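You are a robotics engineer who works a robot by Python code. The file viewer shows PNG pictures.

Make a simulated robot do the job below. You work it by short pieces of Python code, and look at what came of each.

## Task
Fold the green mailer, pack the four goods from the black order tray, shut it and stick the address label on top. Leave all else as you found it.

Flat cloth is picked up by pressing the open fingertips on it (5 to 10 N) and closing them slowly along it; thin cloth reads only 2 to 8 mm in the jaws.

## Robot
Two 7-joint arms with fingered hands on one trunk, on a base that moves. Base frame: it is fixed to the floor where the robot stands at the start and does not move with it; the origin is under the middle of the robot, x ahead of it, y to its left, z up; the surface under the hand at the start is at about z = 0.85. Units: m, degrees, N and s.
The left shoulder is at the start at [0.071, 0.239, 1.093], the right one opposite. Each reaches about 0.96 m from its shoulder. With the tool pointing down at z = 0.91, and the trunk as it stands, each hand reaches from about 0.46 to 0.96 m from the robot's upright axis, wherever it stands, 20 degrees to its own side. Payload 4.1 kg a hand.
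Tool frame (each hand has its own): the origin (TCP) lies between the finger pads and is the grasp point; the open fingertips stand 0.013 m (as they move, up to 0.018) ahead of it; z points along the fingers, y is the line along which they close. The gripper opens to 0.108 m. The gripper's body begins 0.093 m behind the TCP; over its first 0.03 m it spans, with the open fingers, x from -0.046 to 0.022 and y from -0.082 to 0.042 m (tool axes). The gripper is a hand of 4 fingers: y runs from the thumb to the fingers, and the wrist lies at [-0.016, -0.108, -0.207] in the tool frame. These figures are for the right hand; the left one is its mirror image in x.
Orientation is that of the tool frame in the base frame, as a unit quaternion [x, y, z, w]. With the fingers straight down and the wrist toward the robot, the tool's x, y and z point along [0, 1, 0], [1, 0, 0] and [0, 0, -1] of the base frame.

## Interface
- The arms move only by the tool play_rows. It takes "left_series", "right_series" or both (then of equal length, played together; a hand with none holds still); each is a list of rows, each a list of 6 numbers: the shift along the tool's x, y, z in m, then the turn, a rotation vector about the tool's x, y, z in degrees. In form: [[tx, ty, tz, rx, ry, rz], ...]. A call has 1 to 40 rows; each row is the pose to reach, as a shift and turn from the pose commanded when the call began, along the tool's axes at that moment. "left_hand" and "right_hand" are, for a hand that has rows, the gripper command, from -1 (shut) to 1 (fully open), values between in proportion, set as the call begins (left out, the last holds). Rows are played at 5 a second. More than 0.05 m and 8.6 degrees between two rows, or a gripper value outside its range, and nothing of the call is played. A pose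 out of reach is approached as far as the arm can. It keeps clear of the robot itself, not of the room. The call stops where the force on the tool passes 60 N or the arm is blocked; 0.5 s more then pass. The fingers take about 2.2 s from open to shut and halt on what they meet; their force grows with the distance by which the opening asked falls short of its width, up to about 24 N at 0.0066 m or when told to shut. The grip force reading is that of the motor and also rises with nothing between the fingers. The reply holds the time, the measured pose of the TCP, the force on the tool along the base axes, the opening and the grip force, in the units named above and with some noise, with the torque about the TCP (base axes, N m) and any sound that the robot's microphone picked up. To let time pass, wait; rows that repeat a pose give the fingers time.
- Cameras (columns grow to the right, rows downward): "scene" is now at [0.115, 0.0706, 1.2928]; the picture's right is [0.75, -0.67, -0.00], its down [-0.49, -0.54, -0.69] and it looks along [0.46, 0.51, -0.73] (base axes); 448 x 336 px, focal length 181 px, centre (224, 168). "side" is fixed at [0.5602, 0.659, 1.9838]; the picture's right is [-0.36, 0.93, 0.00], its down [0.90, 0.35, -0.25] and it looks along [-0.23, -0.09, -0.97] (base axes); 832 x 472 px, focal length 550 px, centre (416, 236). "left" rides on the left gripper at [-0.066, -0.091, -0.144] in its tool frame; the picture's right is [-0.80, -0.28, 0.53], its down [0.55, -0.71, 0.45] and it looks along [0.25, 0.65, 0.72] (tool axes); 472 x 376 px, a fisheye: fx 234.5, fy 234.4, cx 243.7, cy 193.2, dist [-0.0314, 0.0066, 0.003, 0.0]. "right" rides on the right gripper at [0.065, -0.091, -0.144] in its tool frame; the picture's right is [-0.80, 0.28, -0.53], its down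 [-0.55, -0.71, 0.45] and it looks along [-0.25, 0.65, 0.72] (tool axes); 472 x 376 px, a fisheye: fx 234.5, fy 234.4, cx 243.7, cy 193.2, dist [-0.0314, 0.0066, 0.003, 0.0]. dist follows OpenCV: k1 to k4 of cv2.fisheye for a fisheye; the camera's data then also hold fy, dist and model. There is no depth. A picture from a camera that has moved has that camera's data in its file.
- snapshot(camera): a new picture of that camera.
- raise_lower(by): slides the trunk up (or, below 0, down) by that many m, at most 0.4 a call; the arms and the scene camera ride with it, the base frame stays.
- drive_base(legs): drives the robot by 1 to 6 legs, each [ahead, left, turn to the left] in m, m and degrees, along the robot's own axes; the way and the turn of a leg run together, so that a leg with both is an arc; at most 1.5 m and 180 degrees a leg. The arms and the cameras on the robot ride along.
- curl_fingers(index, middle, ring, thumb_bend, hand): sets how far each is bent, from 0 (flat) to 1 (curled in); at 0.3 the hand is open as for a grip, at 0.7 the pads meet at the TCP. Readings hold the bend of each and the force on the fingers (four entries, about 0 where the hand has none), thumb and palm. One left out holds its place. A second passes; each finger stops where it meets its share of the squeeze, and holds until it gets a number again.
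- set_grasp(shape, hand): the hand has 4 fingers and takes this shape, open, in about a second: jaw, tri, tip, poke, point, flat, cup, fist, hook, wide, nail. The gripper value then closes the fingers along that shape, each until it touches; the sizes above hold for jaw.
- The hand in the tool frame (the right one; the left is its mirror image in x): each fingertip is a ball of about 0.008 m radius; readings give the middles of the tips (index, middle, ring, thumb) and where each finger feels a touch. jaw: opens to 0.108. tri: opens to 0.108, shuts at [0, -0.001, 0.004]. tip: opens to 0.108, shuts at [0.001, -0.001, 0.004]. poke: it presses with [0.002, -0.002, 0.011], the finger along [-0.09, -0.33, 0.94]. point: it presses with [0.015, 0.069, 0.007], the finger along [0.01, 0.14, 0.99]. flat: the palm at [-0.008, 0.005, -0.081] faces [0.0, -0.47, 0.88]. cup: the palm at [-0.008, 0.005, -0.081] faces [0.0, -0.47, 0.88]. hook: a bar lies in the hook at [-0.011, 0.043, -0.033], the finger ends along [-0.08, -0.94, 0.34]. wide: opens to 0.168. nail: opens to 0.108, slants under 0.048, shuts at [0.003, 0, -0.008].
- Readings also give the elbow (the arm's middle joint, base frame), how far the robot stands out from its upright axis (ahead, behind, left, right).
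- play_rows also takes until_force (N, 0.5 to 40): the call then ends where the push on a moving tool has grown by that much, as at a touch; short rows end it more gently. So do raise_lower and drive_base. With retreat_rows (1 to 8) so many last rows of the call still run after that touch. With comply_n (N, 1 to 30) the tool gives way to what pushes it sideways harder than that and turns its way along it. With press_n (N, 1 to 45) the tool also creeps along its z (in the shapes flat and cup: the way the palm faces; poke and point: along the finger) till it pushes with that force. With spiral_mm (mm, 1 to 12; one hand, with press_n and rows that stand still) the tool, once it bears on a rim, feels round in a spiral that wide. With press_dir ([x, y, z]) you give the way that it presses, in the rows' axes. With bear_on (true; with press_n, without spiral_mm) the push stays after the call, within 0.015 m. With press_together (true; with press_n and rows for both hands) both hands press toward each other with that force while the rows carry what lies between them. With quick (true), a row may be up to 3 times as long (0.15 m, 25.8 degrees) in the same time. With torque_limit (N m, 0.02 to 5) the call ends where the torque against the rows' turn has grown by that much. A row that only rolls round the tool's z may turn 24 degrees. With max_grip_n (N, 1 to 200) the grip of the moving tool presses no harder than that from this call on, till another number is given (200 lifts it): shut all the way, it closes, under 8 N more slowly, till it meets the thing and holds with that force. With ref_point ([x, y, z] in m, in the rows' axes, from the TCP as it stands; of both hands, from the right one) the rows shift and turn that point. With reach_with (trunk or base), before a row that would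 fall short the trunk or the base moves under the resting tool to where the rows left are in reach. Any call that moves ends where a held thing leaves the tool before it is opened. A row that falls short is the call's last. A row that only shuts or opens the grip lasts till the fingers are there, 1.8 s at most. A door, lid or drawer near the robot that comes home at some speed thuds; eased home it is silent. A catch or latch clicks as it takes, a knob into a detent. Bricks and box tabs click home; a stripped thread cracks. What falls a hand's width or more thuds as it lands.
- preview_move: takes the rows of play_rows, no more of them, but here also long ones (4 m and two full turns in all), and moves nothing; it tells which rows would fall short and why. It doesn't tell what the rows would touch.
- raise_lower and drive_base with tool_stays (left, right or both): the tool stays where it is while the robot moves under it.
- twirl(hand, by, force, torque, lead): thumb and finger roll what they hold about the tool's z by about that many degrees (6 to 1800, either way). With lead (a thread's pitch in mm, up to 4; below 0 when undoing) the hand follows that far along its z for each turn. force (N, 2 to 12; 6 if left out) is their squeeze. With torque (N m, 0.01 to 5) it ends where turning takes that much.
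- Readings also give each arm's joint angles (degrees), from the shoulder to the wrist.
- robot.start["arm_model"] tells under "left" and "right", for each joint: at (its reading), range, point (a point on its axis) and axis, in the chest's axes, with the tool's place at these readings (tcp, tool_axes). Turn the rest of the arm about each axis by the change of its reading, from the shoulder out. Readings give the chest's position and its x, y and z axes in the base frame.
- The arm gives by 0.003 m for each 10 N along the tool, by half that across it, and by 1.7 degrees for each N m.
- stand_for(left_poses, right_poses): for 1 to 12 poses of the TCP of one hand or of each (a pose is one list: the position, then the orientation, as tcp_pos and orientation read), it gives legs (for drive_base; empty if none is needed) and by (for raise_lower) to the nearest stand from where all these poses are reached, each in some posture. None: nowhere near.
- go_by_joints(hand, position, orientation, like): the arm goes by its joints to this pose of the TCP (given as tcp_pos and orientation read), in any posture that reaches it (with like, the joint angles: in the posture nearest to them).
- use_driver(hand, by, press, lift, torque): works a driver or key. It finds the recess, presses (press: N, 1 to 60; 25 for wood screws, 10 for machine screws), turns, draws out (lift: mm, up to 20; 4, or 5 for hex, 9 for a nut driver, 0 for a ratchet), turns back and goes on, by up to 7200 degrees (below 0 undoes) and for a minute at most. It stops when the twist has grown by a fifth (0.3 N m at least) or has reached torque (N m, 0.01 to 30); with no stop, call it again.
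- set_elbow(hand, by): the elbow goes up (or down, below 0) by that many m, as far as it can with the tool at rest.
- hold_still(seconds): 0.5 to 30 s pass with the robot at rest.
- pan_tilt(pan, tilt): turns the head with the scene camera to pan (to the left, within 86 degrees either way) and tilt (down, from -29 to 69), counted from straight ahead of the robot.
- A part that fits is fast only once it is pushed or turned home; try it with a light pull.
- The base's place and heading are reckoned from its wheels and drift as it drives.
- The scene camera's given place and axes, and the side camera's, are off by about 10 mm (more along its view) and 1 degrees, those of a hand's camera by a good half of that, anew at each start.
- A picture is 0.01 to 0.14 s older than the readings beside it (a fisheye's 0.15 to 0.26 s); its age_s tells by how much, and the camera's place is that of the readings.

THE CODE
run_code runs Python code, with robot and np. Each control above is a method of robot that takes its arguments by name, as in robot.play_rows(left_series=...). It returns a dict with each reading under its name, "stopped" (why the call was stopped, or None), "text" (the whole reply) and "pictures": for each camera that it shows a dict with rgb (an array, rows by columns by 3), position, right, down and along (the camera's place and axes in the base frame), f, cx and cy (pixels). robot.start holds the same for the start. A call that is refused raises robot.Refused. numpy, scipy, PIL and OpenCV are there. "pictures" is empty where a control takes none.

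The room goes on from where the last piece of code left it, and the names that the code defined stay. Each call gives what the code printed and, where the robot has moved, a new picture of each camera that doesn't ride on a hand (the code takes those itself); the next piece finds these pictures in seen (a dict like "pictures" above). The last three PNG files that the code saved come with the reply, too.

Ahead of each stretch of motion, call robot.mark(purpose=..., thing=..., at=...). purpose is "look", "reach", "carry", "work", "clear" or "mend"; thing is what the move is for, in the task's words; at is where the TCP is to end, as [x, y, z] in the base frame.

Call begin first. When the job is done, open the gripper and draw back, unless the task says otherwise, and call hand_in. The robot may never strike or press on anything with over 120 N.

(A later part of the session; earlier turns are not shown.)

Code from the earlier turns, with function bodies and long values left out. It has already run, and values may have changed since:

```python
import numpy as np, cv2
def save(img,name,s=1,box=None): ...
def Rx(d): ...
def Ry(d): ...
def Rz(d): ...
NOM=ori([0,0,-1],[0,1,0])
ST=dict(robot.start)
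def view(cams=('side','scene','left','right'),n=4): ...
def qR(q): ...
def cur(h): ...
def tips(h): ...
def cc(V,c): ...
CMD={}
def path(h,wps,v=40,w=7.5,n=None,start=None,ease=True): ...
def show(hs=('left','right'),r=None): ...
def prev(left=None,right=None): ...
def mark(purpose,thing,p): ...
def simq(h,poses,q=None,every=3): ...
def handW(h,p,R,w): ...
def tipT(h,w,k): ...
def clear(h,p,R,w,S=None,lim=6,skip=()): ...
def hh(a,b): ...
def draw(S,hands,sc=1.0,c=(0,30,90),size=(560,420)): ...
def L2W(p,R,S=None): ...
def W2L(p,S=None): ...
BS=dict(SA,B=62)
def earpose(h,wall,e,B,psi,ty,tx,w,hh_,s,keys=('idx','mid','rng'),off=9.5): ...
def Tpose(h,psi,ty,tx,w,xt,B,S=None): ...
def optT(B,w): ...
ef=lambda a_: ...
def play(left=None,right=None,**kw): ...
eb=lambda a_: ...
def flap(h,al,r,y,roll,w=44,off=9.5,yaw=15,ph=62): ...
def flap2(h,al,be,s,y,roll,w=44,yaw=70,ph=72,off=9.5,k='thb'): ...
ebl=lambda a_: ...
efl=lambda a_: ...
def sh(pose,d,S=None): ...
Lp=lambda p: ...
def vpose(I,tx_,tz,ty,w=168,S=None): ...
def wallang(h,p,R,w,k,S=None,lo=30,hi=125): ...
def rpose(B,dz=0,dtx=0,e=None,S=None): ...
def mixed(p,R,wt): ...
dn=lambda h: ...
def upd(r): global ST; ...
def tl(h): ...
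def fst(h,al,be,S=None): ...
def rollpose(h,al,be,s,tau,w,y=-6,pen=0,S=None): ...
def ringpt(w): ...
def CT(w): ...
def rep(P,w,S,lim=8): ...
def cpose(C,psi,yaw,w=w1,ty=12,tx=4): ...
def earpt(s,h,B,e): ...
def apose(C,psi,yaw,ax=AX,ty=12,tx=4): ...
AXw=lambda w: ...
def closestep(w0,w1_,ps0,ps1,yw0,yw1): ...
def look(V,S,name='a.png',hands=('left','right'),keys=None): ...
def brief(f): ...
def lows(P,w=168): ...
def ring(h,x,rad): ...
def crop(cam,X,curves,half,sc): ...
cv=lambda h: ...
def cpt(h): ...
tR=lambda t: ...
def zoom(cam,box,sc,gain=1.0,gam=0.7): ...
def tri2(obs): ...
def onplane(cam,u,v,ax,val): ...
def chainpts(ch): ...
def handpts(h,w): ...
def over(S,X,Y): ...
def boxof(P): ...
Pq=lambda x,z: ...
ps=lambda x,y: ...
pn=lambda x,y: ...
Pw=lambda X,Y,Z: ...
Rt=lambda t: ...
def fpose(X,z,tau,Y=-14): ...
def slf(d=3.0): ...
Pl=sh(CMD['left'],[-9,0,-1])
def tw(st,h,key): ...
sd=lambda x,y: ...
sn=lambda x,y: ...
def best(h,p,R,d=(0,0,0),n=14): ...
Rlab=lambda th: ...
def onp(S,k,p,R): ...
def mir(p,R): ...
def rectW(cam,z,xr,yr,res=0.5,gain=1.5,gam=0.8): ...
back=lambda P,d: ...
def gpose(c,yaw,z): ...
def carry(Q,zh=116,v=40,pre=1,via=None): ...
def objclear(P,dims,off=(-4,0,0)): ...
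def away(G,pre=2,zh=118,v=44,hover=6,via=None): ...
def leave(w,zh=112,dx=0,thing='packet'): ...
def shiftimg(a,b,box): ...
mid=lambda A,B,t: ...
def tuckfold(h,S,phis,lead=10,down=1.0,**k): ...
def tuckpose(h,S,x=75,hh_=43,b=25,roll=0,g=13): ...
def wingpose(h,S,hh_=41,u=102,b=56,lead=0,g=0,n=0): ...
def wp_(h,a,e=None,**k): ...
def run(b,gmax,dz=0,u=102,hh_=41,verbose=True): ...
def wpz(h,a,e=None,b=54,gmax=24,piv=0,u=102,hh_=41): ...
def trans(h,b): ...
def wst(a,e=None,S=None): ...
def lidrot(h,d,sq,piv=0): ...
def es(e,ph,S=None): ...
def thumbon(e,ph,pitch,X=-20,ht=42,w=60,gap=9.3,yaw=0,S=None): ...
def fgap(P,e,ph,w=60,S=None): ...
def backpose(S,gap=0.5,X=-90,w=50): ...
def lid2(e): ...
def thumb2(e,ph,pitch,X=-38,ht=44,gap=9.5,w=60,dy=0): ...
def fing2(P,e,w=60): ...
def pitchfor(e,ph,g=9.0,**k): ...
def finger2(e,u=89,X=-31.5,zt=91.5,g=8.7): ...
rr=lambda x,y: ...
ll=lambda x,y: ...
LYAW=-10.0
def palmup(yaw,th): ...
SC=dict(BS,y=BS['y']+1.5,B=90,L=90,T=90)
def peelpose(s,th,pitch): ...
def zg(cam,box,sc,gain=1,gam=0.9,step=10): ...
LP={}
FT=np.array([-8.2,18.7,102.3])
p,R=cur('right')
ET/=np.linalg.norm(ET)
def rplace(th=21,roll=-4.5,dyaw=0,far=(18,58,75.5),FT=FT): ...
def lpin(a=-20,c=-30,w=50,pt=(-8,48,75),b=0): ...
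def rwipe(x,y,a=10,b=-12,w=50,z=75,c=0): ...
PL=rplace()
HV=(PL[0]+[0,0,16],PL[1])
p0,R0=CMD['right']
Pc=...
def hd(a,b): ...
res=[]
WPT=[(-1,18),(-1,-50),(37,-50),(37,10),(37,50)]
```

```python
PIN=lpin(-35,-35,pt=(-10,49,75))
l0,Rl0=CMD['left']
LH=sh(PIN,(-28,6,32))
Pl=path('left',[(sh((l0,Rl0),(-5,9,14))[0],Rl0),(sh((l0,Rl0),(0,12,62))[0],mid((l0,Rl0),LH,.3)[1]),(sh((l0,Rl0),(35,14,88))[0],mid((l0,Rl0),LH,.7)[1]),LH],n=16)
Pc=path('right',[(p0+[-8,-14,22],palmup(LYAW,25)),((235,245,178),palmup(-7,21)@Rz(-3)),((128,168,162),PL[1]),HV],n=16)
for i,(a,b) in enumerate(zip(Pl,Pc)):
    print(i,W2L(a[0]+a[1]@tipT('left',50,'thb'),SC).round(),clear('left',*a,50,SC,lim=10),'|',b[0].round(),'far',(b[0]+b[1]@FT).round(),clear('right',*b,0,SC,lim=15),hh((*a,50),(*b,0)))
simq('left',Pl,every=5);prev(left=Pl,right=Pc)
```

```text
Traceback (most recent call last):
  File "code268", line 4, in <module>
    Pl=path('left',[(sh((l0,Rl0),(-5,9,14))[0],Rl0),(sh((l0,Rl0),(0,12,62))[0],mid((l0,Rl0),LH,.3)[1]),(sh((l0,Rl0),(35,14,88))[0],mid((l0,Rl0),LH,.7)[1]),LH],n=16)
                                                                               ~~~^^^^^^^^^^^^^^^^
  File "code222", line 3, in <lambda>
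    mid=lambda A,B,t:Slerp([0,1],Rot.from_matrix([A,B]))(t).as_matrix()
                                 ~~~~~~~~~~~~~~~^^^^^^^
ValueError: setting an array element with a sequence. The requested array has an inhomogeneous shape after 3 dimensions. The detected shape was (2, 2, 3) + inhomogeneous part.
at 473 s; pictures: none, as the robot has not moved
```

```python
Pl=path('left',[(sh((l0,Rl0),(-5,9,14))[0],Rl0),(sh((l0,Rl0),(0,12,62))[0],mid(Rl0,LH[1],.3)),(sh((l0,Rl0),(35,14,88))[0],mid(Rl0,LH[1],.7)),LH],n=16)
Pc=path('right',[(p0+[-8,-14,22],palmup(LYAW,25)),((235,245,178),palmup(-7,21)@Rz(-3)),((128,168,162),PL[1]),HV],n=16)
for i,(a,b) in enumerate(zip(Pl,Pc)):
    print(i,W2L(a[0]+a[1]@tipT('left',50,'thb'),SC).round(),clear('left',*a,50,SC,lim=10),'|',b[0].round(),'far',(b[0]+b[1]@FT).round(),clear('right',*b,0,SC,lim=15),hh((*a,50),(*b,0)))
simq('left',Pl,every=5);prev(left=Pl,right=Pc)
```

```text
0 [-133.   40.   32.] ['B:idxT 5'] | [369. 384. 156.] far [375. 467.  94.] [] idx1-rng0 326
1 [-135.   45.   42.] [] | [357. 365. 168.] far [363. 451. 108.] [] idx1-rng0 316
2 [-135.   46.   53.] [] | [340. 345. 172.] far [346. 431. 113.] [] idx1-rng0 299
3 [-134.   47.   65.] [] | [322. 326. 174.] far [327. 412. 116.] [] idx1-rng0 282
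4 [-133.   48.   76.] [] | [303. 307. 176.] far [308. 394. 119.] [] idx2-rng0 263
5 [-131.   48.   87.] [] | [284. 288. 177.] far [289. 376. 120.] [] idxT-rng0 244
6 [-125.   48.   98.] [] | [264. 270. 178.] far [268. 359. 122.] [] idxT-rng0 223
7 [-117.   49.  105.] [] | [244. 253. 178.] far [248. 341. 123.] [] idxT-rng1 200
8 [-107.   49.  111.] [] | [224. 236. 178.] far [227. 325. 123.] [] idxT-rng2 175
9 [-96.  50. 115.] [] | [203. 219. 176.] far [206. 308. 122.] [] idxT-rngT 150
10 [-85.  51. 115.] [] | [181. 204. 173.] far [184. 293. 119.] [] idxT-rngT 128
11 [-73.  52. 115.] [] | [160. 189. 169.] far [162. 278. 115.] [] idxT-rngT 113
12 [-62.  53. 115.] [] | [138. 174. 164.] far [140. 263. 110.] [] idxT-rngT 106
13 [-50.  54. 115.] [] | [116. 161. 158.] far [118. 250. 103.] [] thb2-rngT 90
14 [-41.  55. 115.] [] | [100. 152. 150.] far [102. 240.  95.] [] thb1-rngT 82
15 [-38.  55. 115.] [] | [ 94. 148. 146.] far [ 95. 237.  92.] [] thb1-rngT 80
0 [54, 48, -73, 70, -38, 26, 131] elbow [-381.  -85.  265.] 
5 [59, 51, -74, 73, -38, 28, 136] elbow [-389.  -78.  297.] 
10 [63, 49, -75, 75, -38, 24, 142] elbow [-374.  -62.  310.] 
15 [65, 45, -77, 75, -39, 21, 144] elbow [-349.  -46.  308.] 
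every row is in reach
left fingertips at the last pose, as now bent (base frame): [[0.518, 0.49, 0.993], [0.526, 0.503, 0.986], [0.533, 0.52, 0.98], [0.464, 0.517, 0.968]]
right fingertips at the last pose, as now bent (base frame): [[0.399, 0.428, 0.996], [0.393, 0.445, 0.994], [0.388, 0.463, 0.997], [0.4, 0.437, 1.007]]
at 473 s; pictures: scene, side
```

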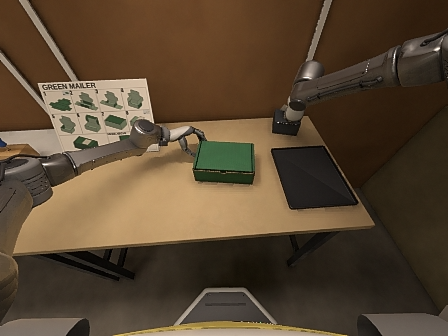

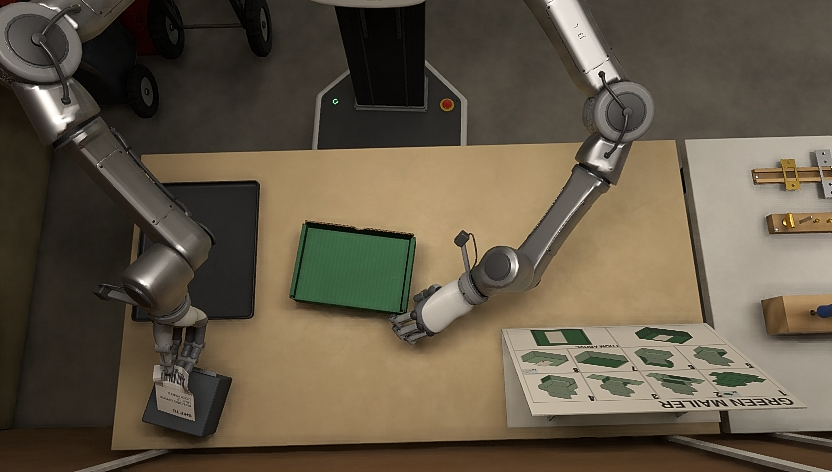

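```python
HV=(PL[0]+[0,0,24],PL[1])
Pc=path('right',[(p0+[-8,-14,24],palmup(LYAW,25)),((235,245,182),palmup(-7,21)@Rz(-3)),((128,168,168),PL[1]),HV],n=16)
mark('carry','address label',HV[0])
r=play(left=Pl+[Pl[-1]],right=Pc+[Pc[-1]])
V=view(n=8);S_,L_,R_=cc(V,'side'),cc(V,'left'),cc(V,'right')
save(zg(S_,[290,200,440,340],7),'a.png');save(zg(L_,[60,20,440,330],4,step=20),'b.png');save(zg(R_,[100,130,340,330],5,step=20),'c.png')
```

```text
| time: 477.5
  | right_touch: [[0.0053, 0.0, 0.0035], [-0.0092, 0.0, 0.0042], -, [0.0007, -0.0006, 0.0038]]
  | left joints allow a turn about the tool's z of: [70.0, -70.0]
  | right joints allow a turn about the tool's z of: [240.0, -90.0]
left p [ 56.4 263.2 129.8] dcmd [-1.2  0.4  0.5] 0.3 F [-0.8 -0.4  0.4] w 50.2 ff [0.0, 0.0, 0.0, 0.0, 0.0, 0.1] q [66, 46, -79, 76, -38, 20, 145]
   tips [[81.9, 282.7, 140.2], [70.7, 294.6, 132.8], [57.8, 306.5, 127.2], [38.7, 239.7, 115.5]]
right p [ 94.8 147.6 156.8] dcmd [ 0.7 -0.5  2.6] 0.2 F [-0.6 -0.6 -0.5] w 0.0 ff [3.9, 1.7, 0.1, 0.1, 5.4, 0.0] q [109, 31, -115, 126, 57, -68, -49]
   tips [[103.0, 149.8, 152.1], [85.7, 150.4, 150.4], [67.7, 150.9, 152.6], [95.5, 152.7, 162.1]]
at 477 s; pictures: scene, side, a.png, b.png, c.png
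```

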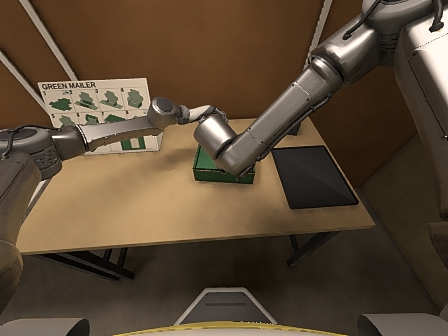

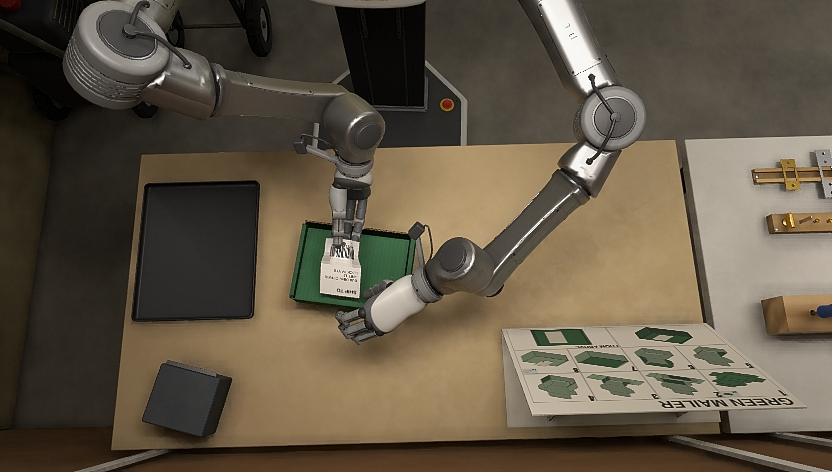

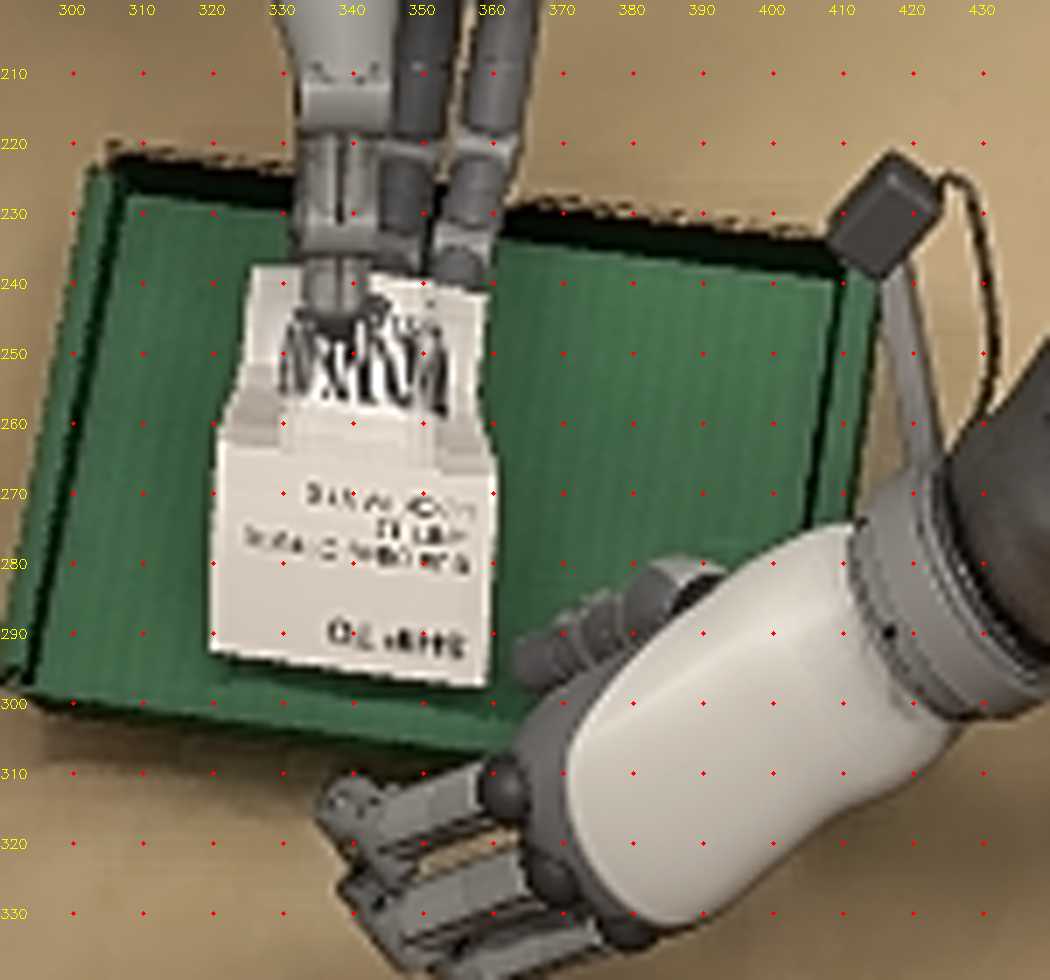

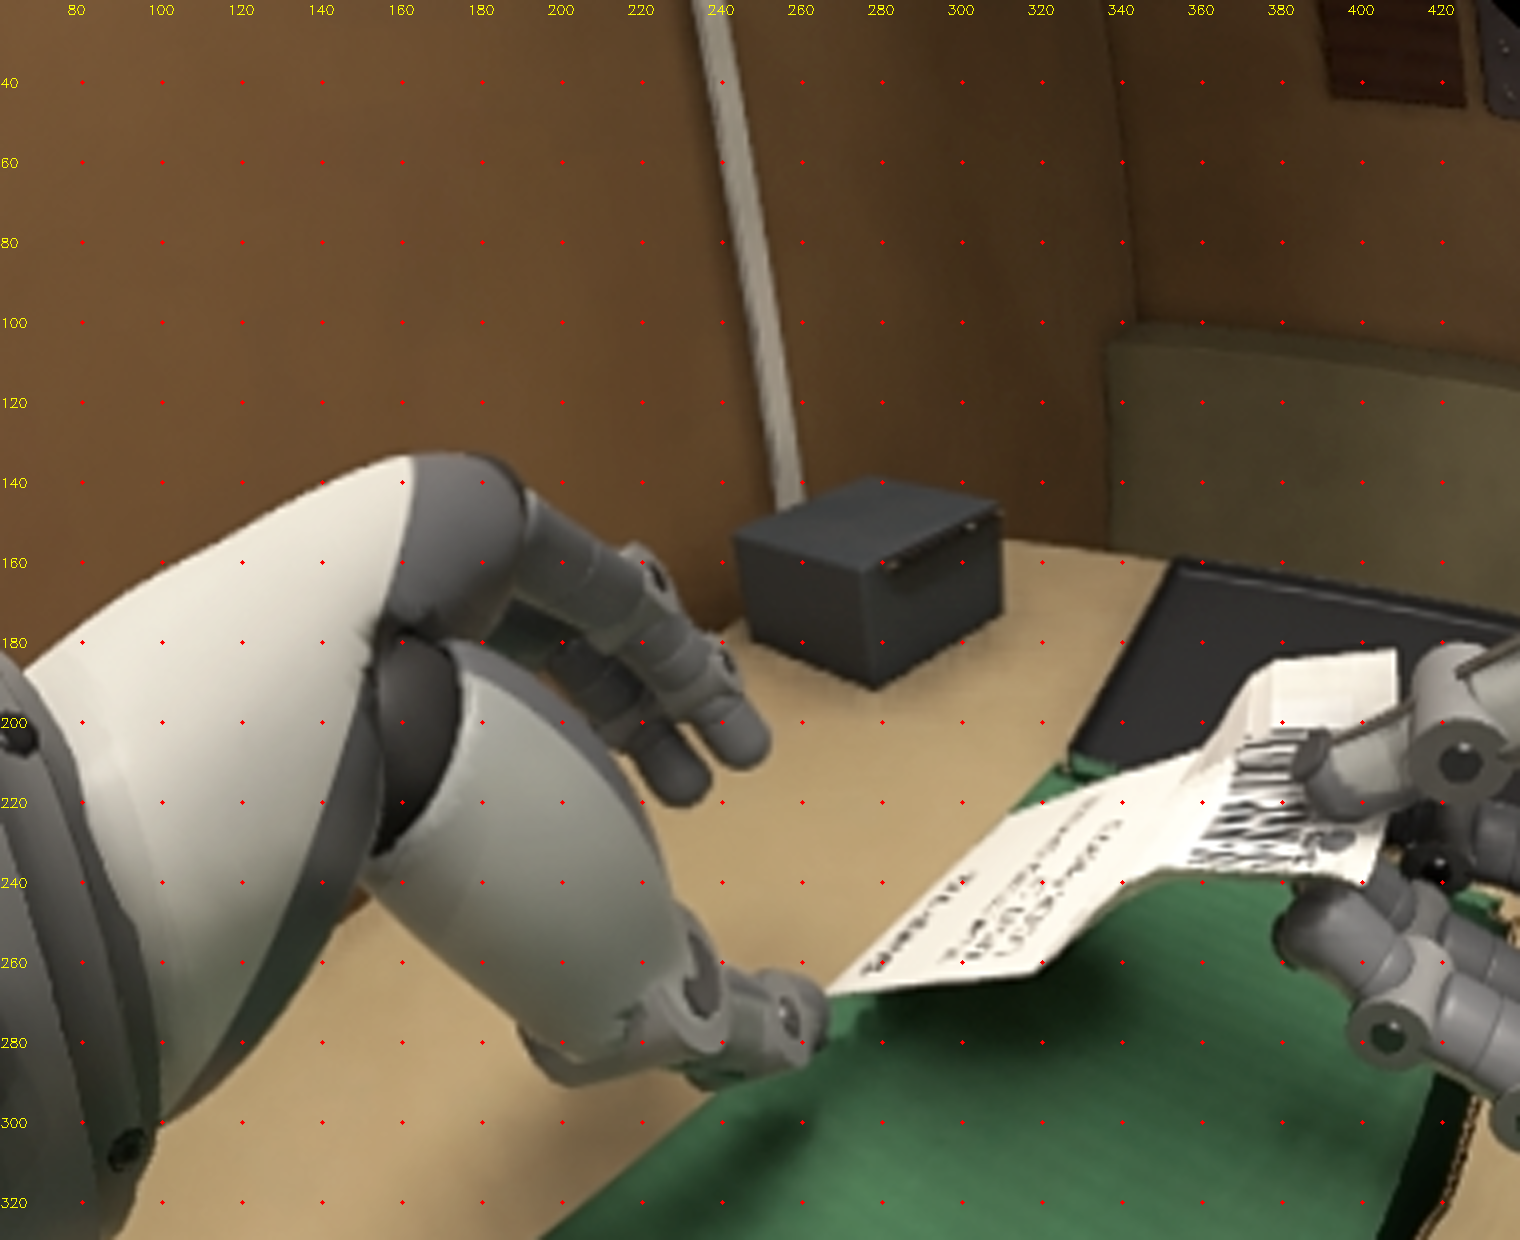

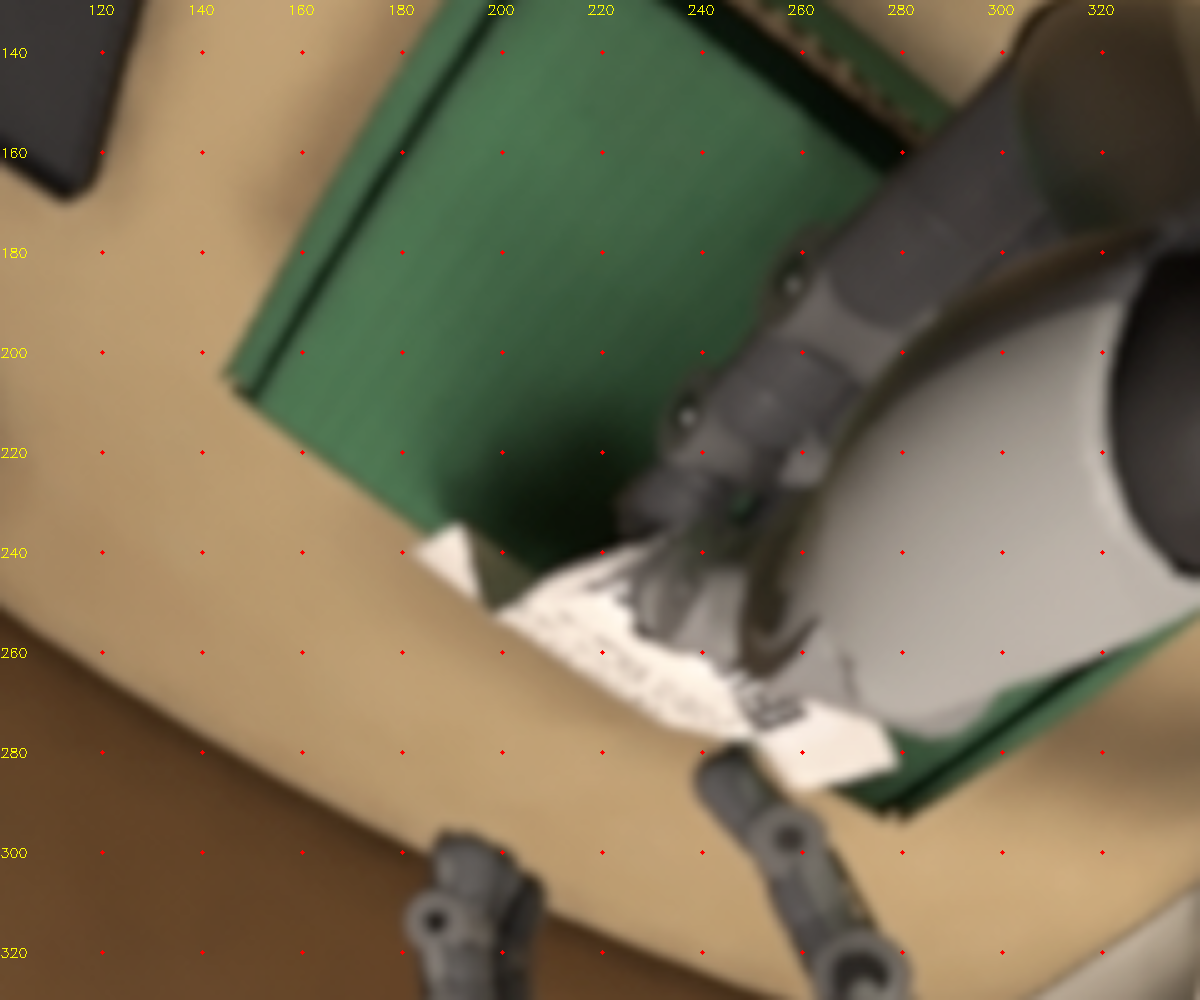

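```python
pts={'farL':[(S_,358.8,297.6),(L_,265.5,268.5),(R_,232.5,274.5)],'farR':[(S_,319.5,292.5),(R_,182,240),(L_,311,223)],
'midL':[(S_,360.5,265.5),(L_,319,263),(R_,250,277.5)],'midR':[(S_,320.8,261),(R_,192,234),(L_,357,207.5)],
'nearL':[(S_,359,241.5),(L_,403,240),(R_,279.5,283)],'nearR':[(S_,325.6,237.5),(L_,408.5,182)],'boxBR':[(S_,289.3,296.5),(L_,324.5,211),(R_,143.5,205)]}
p,R=cur('right');LP={}
for k,o in pts.items():
    X,e=tri2(o);LP[k]=X;print(k,W2L(X,SC).round(1),e,'tool',(R.T@(X-p)).round(1))
print(W2L(tips('left')[3],SC),W2L(p,SC))
```

```text
farL [-21.3  58.2 102.7] [1.0, 2.5, 1.3] tool [-47.7  14.8 102.9]
farR [ 53.4  59.6 101.8] [1.0, 1.5, 3.1] tool [ 26.8  20.8 104.2]
midL [-18.3   7.3 140.4] [3.1, 6.0, 4.9] tool [-43.6  -1.8  41.8]
midR [ 54.3   8.7 138.4] [2.7, 2.1, 6.8] tool [28.7  5.1 43.6]
nearL [-13.6 -35.2 174.8] [0.4, 1.2, 1.6] tool [-37.7 -18.2 -10.2]
nearR [ 45.3 -29.8 179. ] [1.8, 4.2] tool [ 21.5 -19.5  -6.9]
boxBR [115.3  74.7  76.2] [2.0, 3.7, 1.7] tool [ 87.2  43.9 127.4]
[-38.8497343   55.62175313 115.53919196] [ 25.42006629 -31.04764371 156.8       ]
at 477 s; pictures: none, as the robot has not moved
```

```python
p,R=cur('right')
RT=sh((p,CMD['right'][1]),(2,-1,-26.3))
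PIN=lpin(-35,-35,pt=(-9,50,75))
thb=tips('left')[3];pl,Rl=cur('left');off=thb-(pl+Rl@tipT('left',50,'thb'));print(off)
LT=(PIN[0]-off+[0,0,10.5],PIN[1])
Pr=path('right',[RT],n=6);Pl=path('left',[sh(LT,(-12,2,17)),sh(LT,(-2,0,7)),LT],n=8)
print(clear('right',*RT,0,SC,lim=15),hh((*LT,50),(*RT,0)))
mark('carry','address label',RT[0])
r=play(left=Pl,right=Pr)
mark('work','address label',PIN[0])
r=play(left=[CMD['left']]*4,press_n=2,press_dir=dn('left'),bear_on=True)
print(W2L(tips('left')[3],SC),W2L(cur('right')[0],SC),ST['right_force'])
V=view(n=6);S_,L_,R_=cc(V,'side'),cc(V,'left'),cc(V,'right')
save(zg(S_,[290,200,440,340],7),'a.png');save(zg(L_,[160,120,460,376],4,step=20),'b.png');save(zg(R_,[100,130,340,330],5,step=20),'c.png')
```

```text
[0.52996859 0.22676822 0.11024479]
['F:mid0 11', 'L:mid0 11', 'T:mid0 11'] thb1-rngT 67
  | time: 479.6
  | right_touch: [[0.0055, 0.0, 0.0044], [-0.0088, -0.0007, 0.0042], -, [0.001, -0.0004, 0.0038]]
  | left joints allow a turn about the tool's z of: [70.0, -80.0]
  | right joints allow a turn about the tool's z of: [240.0, -90.0]
left p [ 88.  254.5 107.6] dcmd [ 2.5 -0.6 -0.1] 0.3 F [ 0.2  0.3 -0.7] w 50.0 ff [0.0, 0.0, 0.0, 0.0, 0.1, 0.0] q [66, 43, -81, 76, -39, 16, 145]
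   tips [[113.5, 273.9, 118.0], [102.4, 285.9, 110.6], [89.4, 297.7, 105.0], [70.3, 230.9, 93.3]]
right p [ 97.9 146.9 132.5] dcmd [1.2 0.5 2. ] 0.0 F [ 0.2 -0.4 -0.7] w 0.0 ff [3.9, 1.7, 0.1, 0.1, 5.4, 0.0] q [106, 30, -117, 125, 54, -69, -48]
   tips [[106.1, 149.1, 127.8], [88.8, 149.7, 126.1], [70.8, 150.2, 128.3], [98.7, 152.0, 137.8]]
  | time: 480.9
  | left_touch: [-, -, -, [0.0082, -0.034, 0.0118]]
  | right_touch: [[0.0054, -0.0006, 0.0039], [-0.0091, -0.0005, 0.0038], -, [0.0011, -0.0011, 0.0033]]
  | left joints allow a turn about the tool's z of: [70.0, -80.0]
left p [ 86.3 254.2 104.8] dcmd [0. 0. 0.] 0.0 F [ 0.4 -0.7  0.3] w 49.5 ff [0.0, 0.0, 0.0, 0.1, 0.8, 0.1] q [65, 42, -81, 76, -39, 16, 145]
   tips [[111.8, 273.7, 115.2], [100.6, 285.6, 107.8], [87.6, 297.4, 102.1], [68.7, 230.6, 90.6]]
[-8.12395561 49.23300278 90.59154379] [ 28.60741654 -31.46092134 132.5       ] [-0.9, 0.6, 0.2]
at 481 s; pictures: scene, side, a.png, b.png, c.png
```

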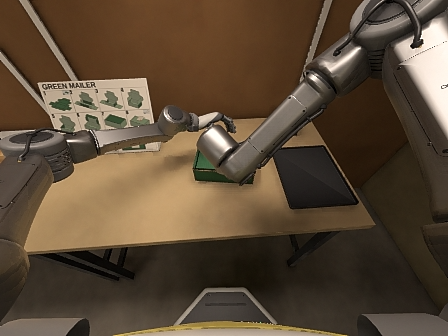

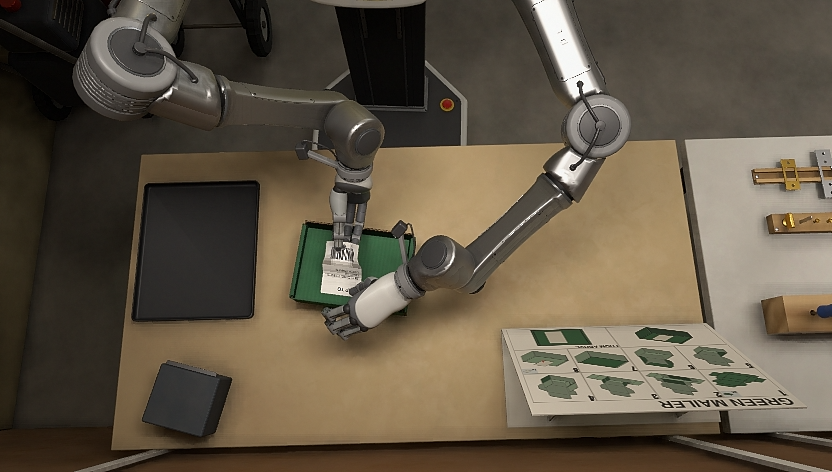

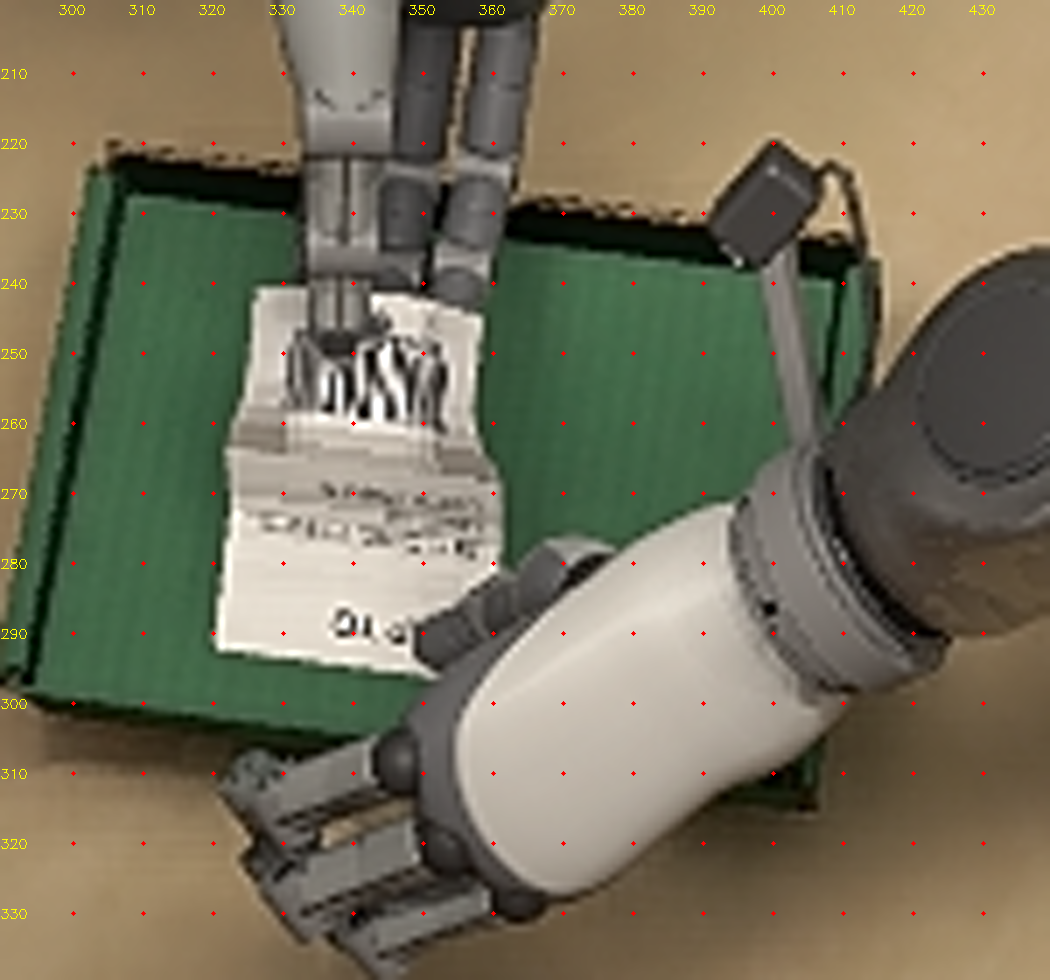

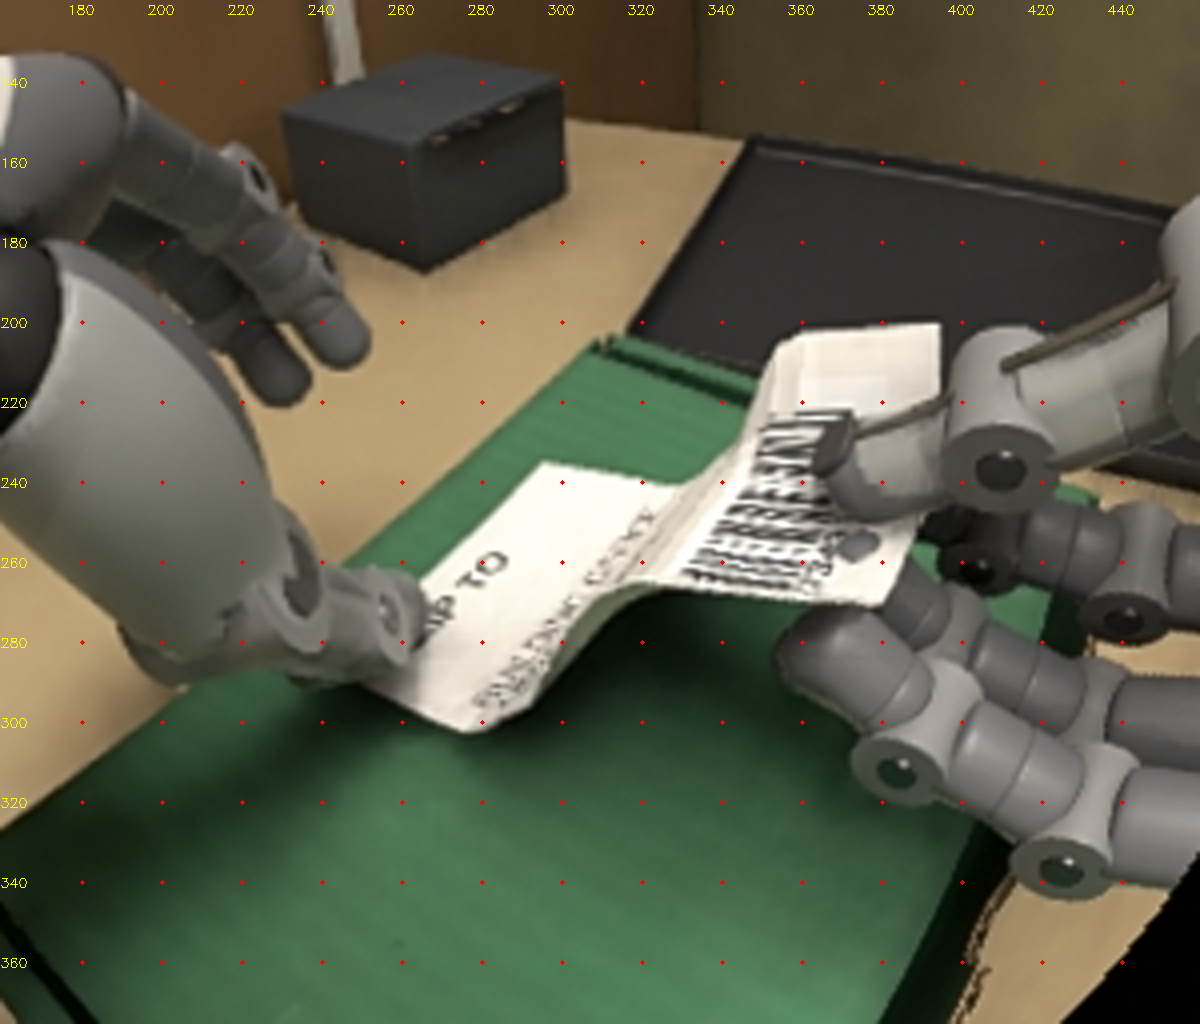

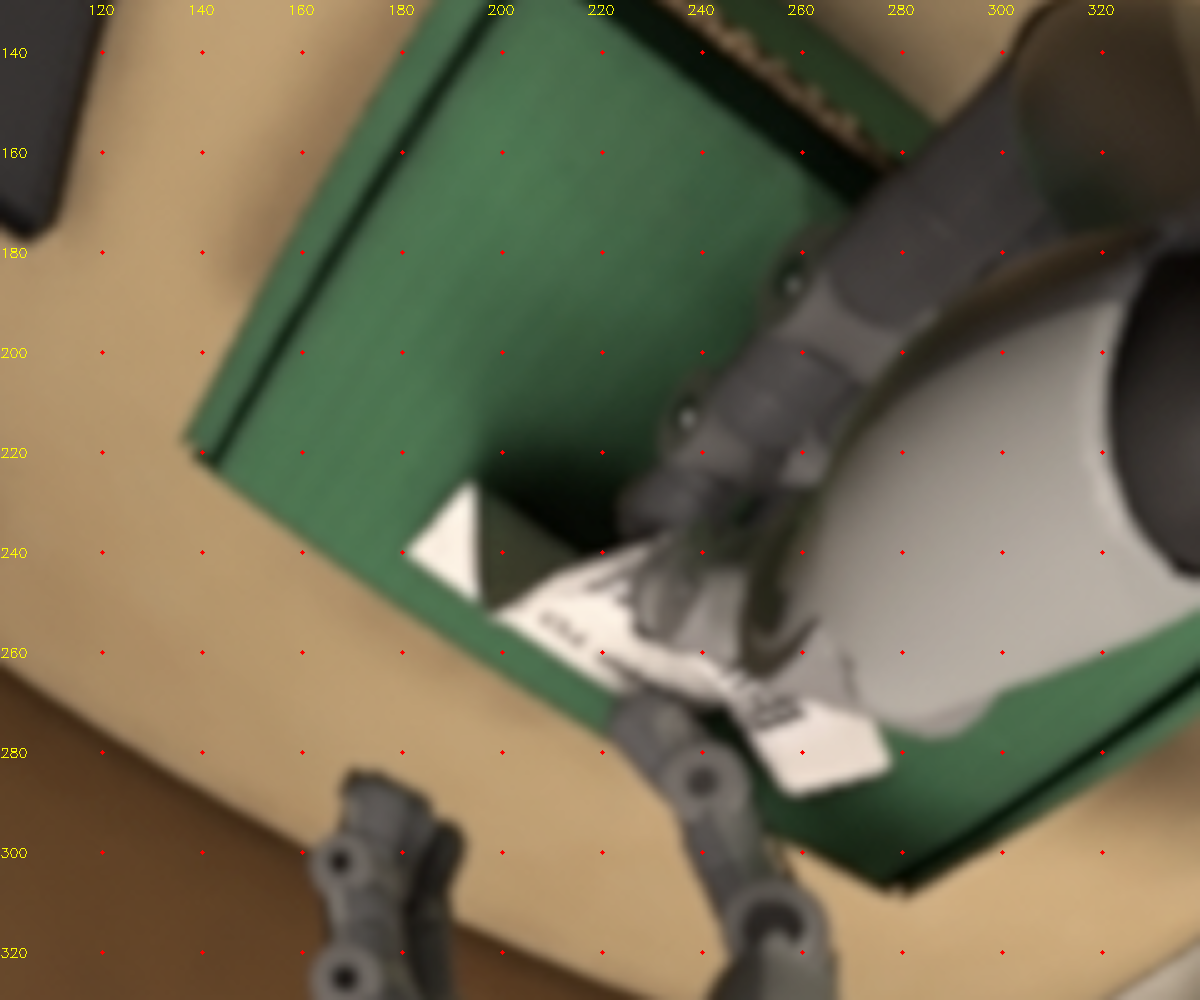

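```python
A=CMD['right']
Pr=[sh(A,(0,-0.5,1.5)),sh(A,(0,-1.5,4)),sh(A,(0,-3,6))]
Pr+=path('right',[sh(A,(0,-25,6)),sh(A,(0,-48,5)),sh(A,(2,-68,8))],n=7,start=Pr[-1])
for b in Pr: print(W2L(b[0],SC).round(),clear('right',*b,16,SC,lim=14))
mark('clear','address label',Pr[-1][0])
r=play(right=Pr+[Pr[-1]],rg=16);show(('left',))
print(W2L(tips('left')[3],SC))
V=view(n=6);S_,L_,R_=cc(V,'side'),cc(V,'left'),cc(V,'right')
save(zg(S_,[290,200,440,340],7),'a.png');save(zg(L_,[160,120,460,376],4,step=20),'b.png');save(zg(R_,[100,130,340,330],5,step=20),'c.png')
```

```text
[ 29. -32. 134.] ['F:mid0 12', 'L:mid1 13', 'T:mid1 13']
[ 29. -33. 137.] ['F:mid0 14']
[ 29. -34. 139.] []
[ 29. -41. 139.] []
[ 29. -53. 139.] []
[ 28. -64. 138.] []
[ 28. -76. 138.] []
[ 29. -88. 138.] []
[ 30. -96. 140.] []
[ 31. -99. 141.] []
  | time: 483.3
  | left_touch: [-, -, -, [0.0088, -0.0347, 0.0107]]
  | right_touch: [[0.01, 0.0082, 0.0059], -, -, -]
  | right joints allow a turn about the tool's z of: [260.0, -70.0]
right p [ 93.4  79.2 139.6] dcmd [-0.4  0.2 -0.9] 0.2 F [ 0.3 -0.6 -1.1] w 14.0 ff [0.7, 0.1, 0.0, 0.0, 0.0, 0.1] q [108, 28, -116, 135, 54, -75, -38]
   tips [[102.2, 77.4, 124.1], [83.8, 78.1, 123.8], [65.9, 76.6, 123.5], [92.5, 87.9, 153.3]]
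left p [ 87.2 254.2 103.1] dcmd [ 0.9  0.  -1.7] 0.0 F [ 1.  -0.3  1.4] w 50.1 ff [0.0, 0.0, 0.0, 0.0, 1.8, 0.0] q [65, 42, -80, 76, -39, 16, 144]
   tips [[112.6, 273.7, 113.5], [101.5, 285.6, 106.1], [88.5, 297.4, 100.4], [68.8, 230.7, 90.4]]
[-7.96547383 49.39787885 90.36269858]
at 483 s; pictures: scene, side, a.png, b.png, c.png
```

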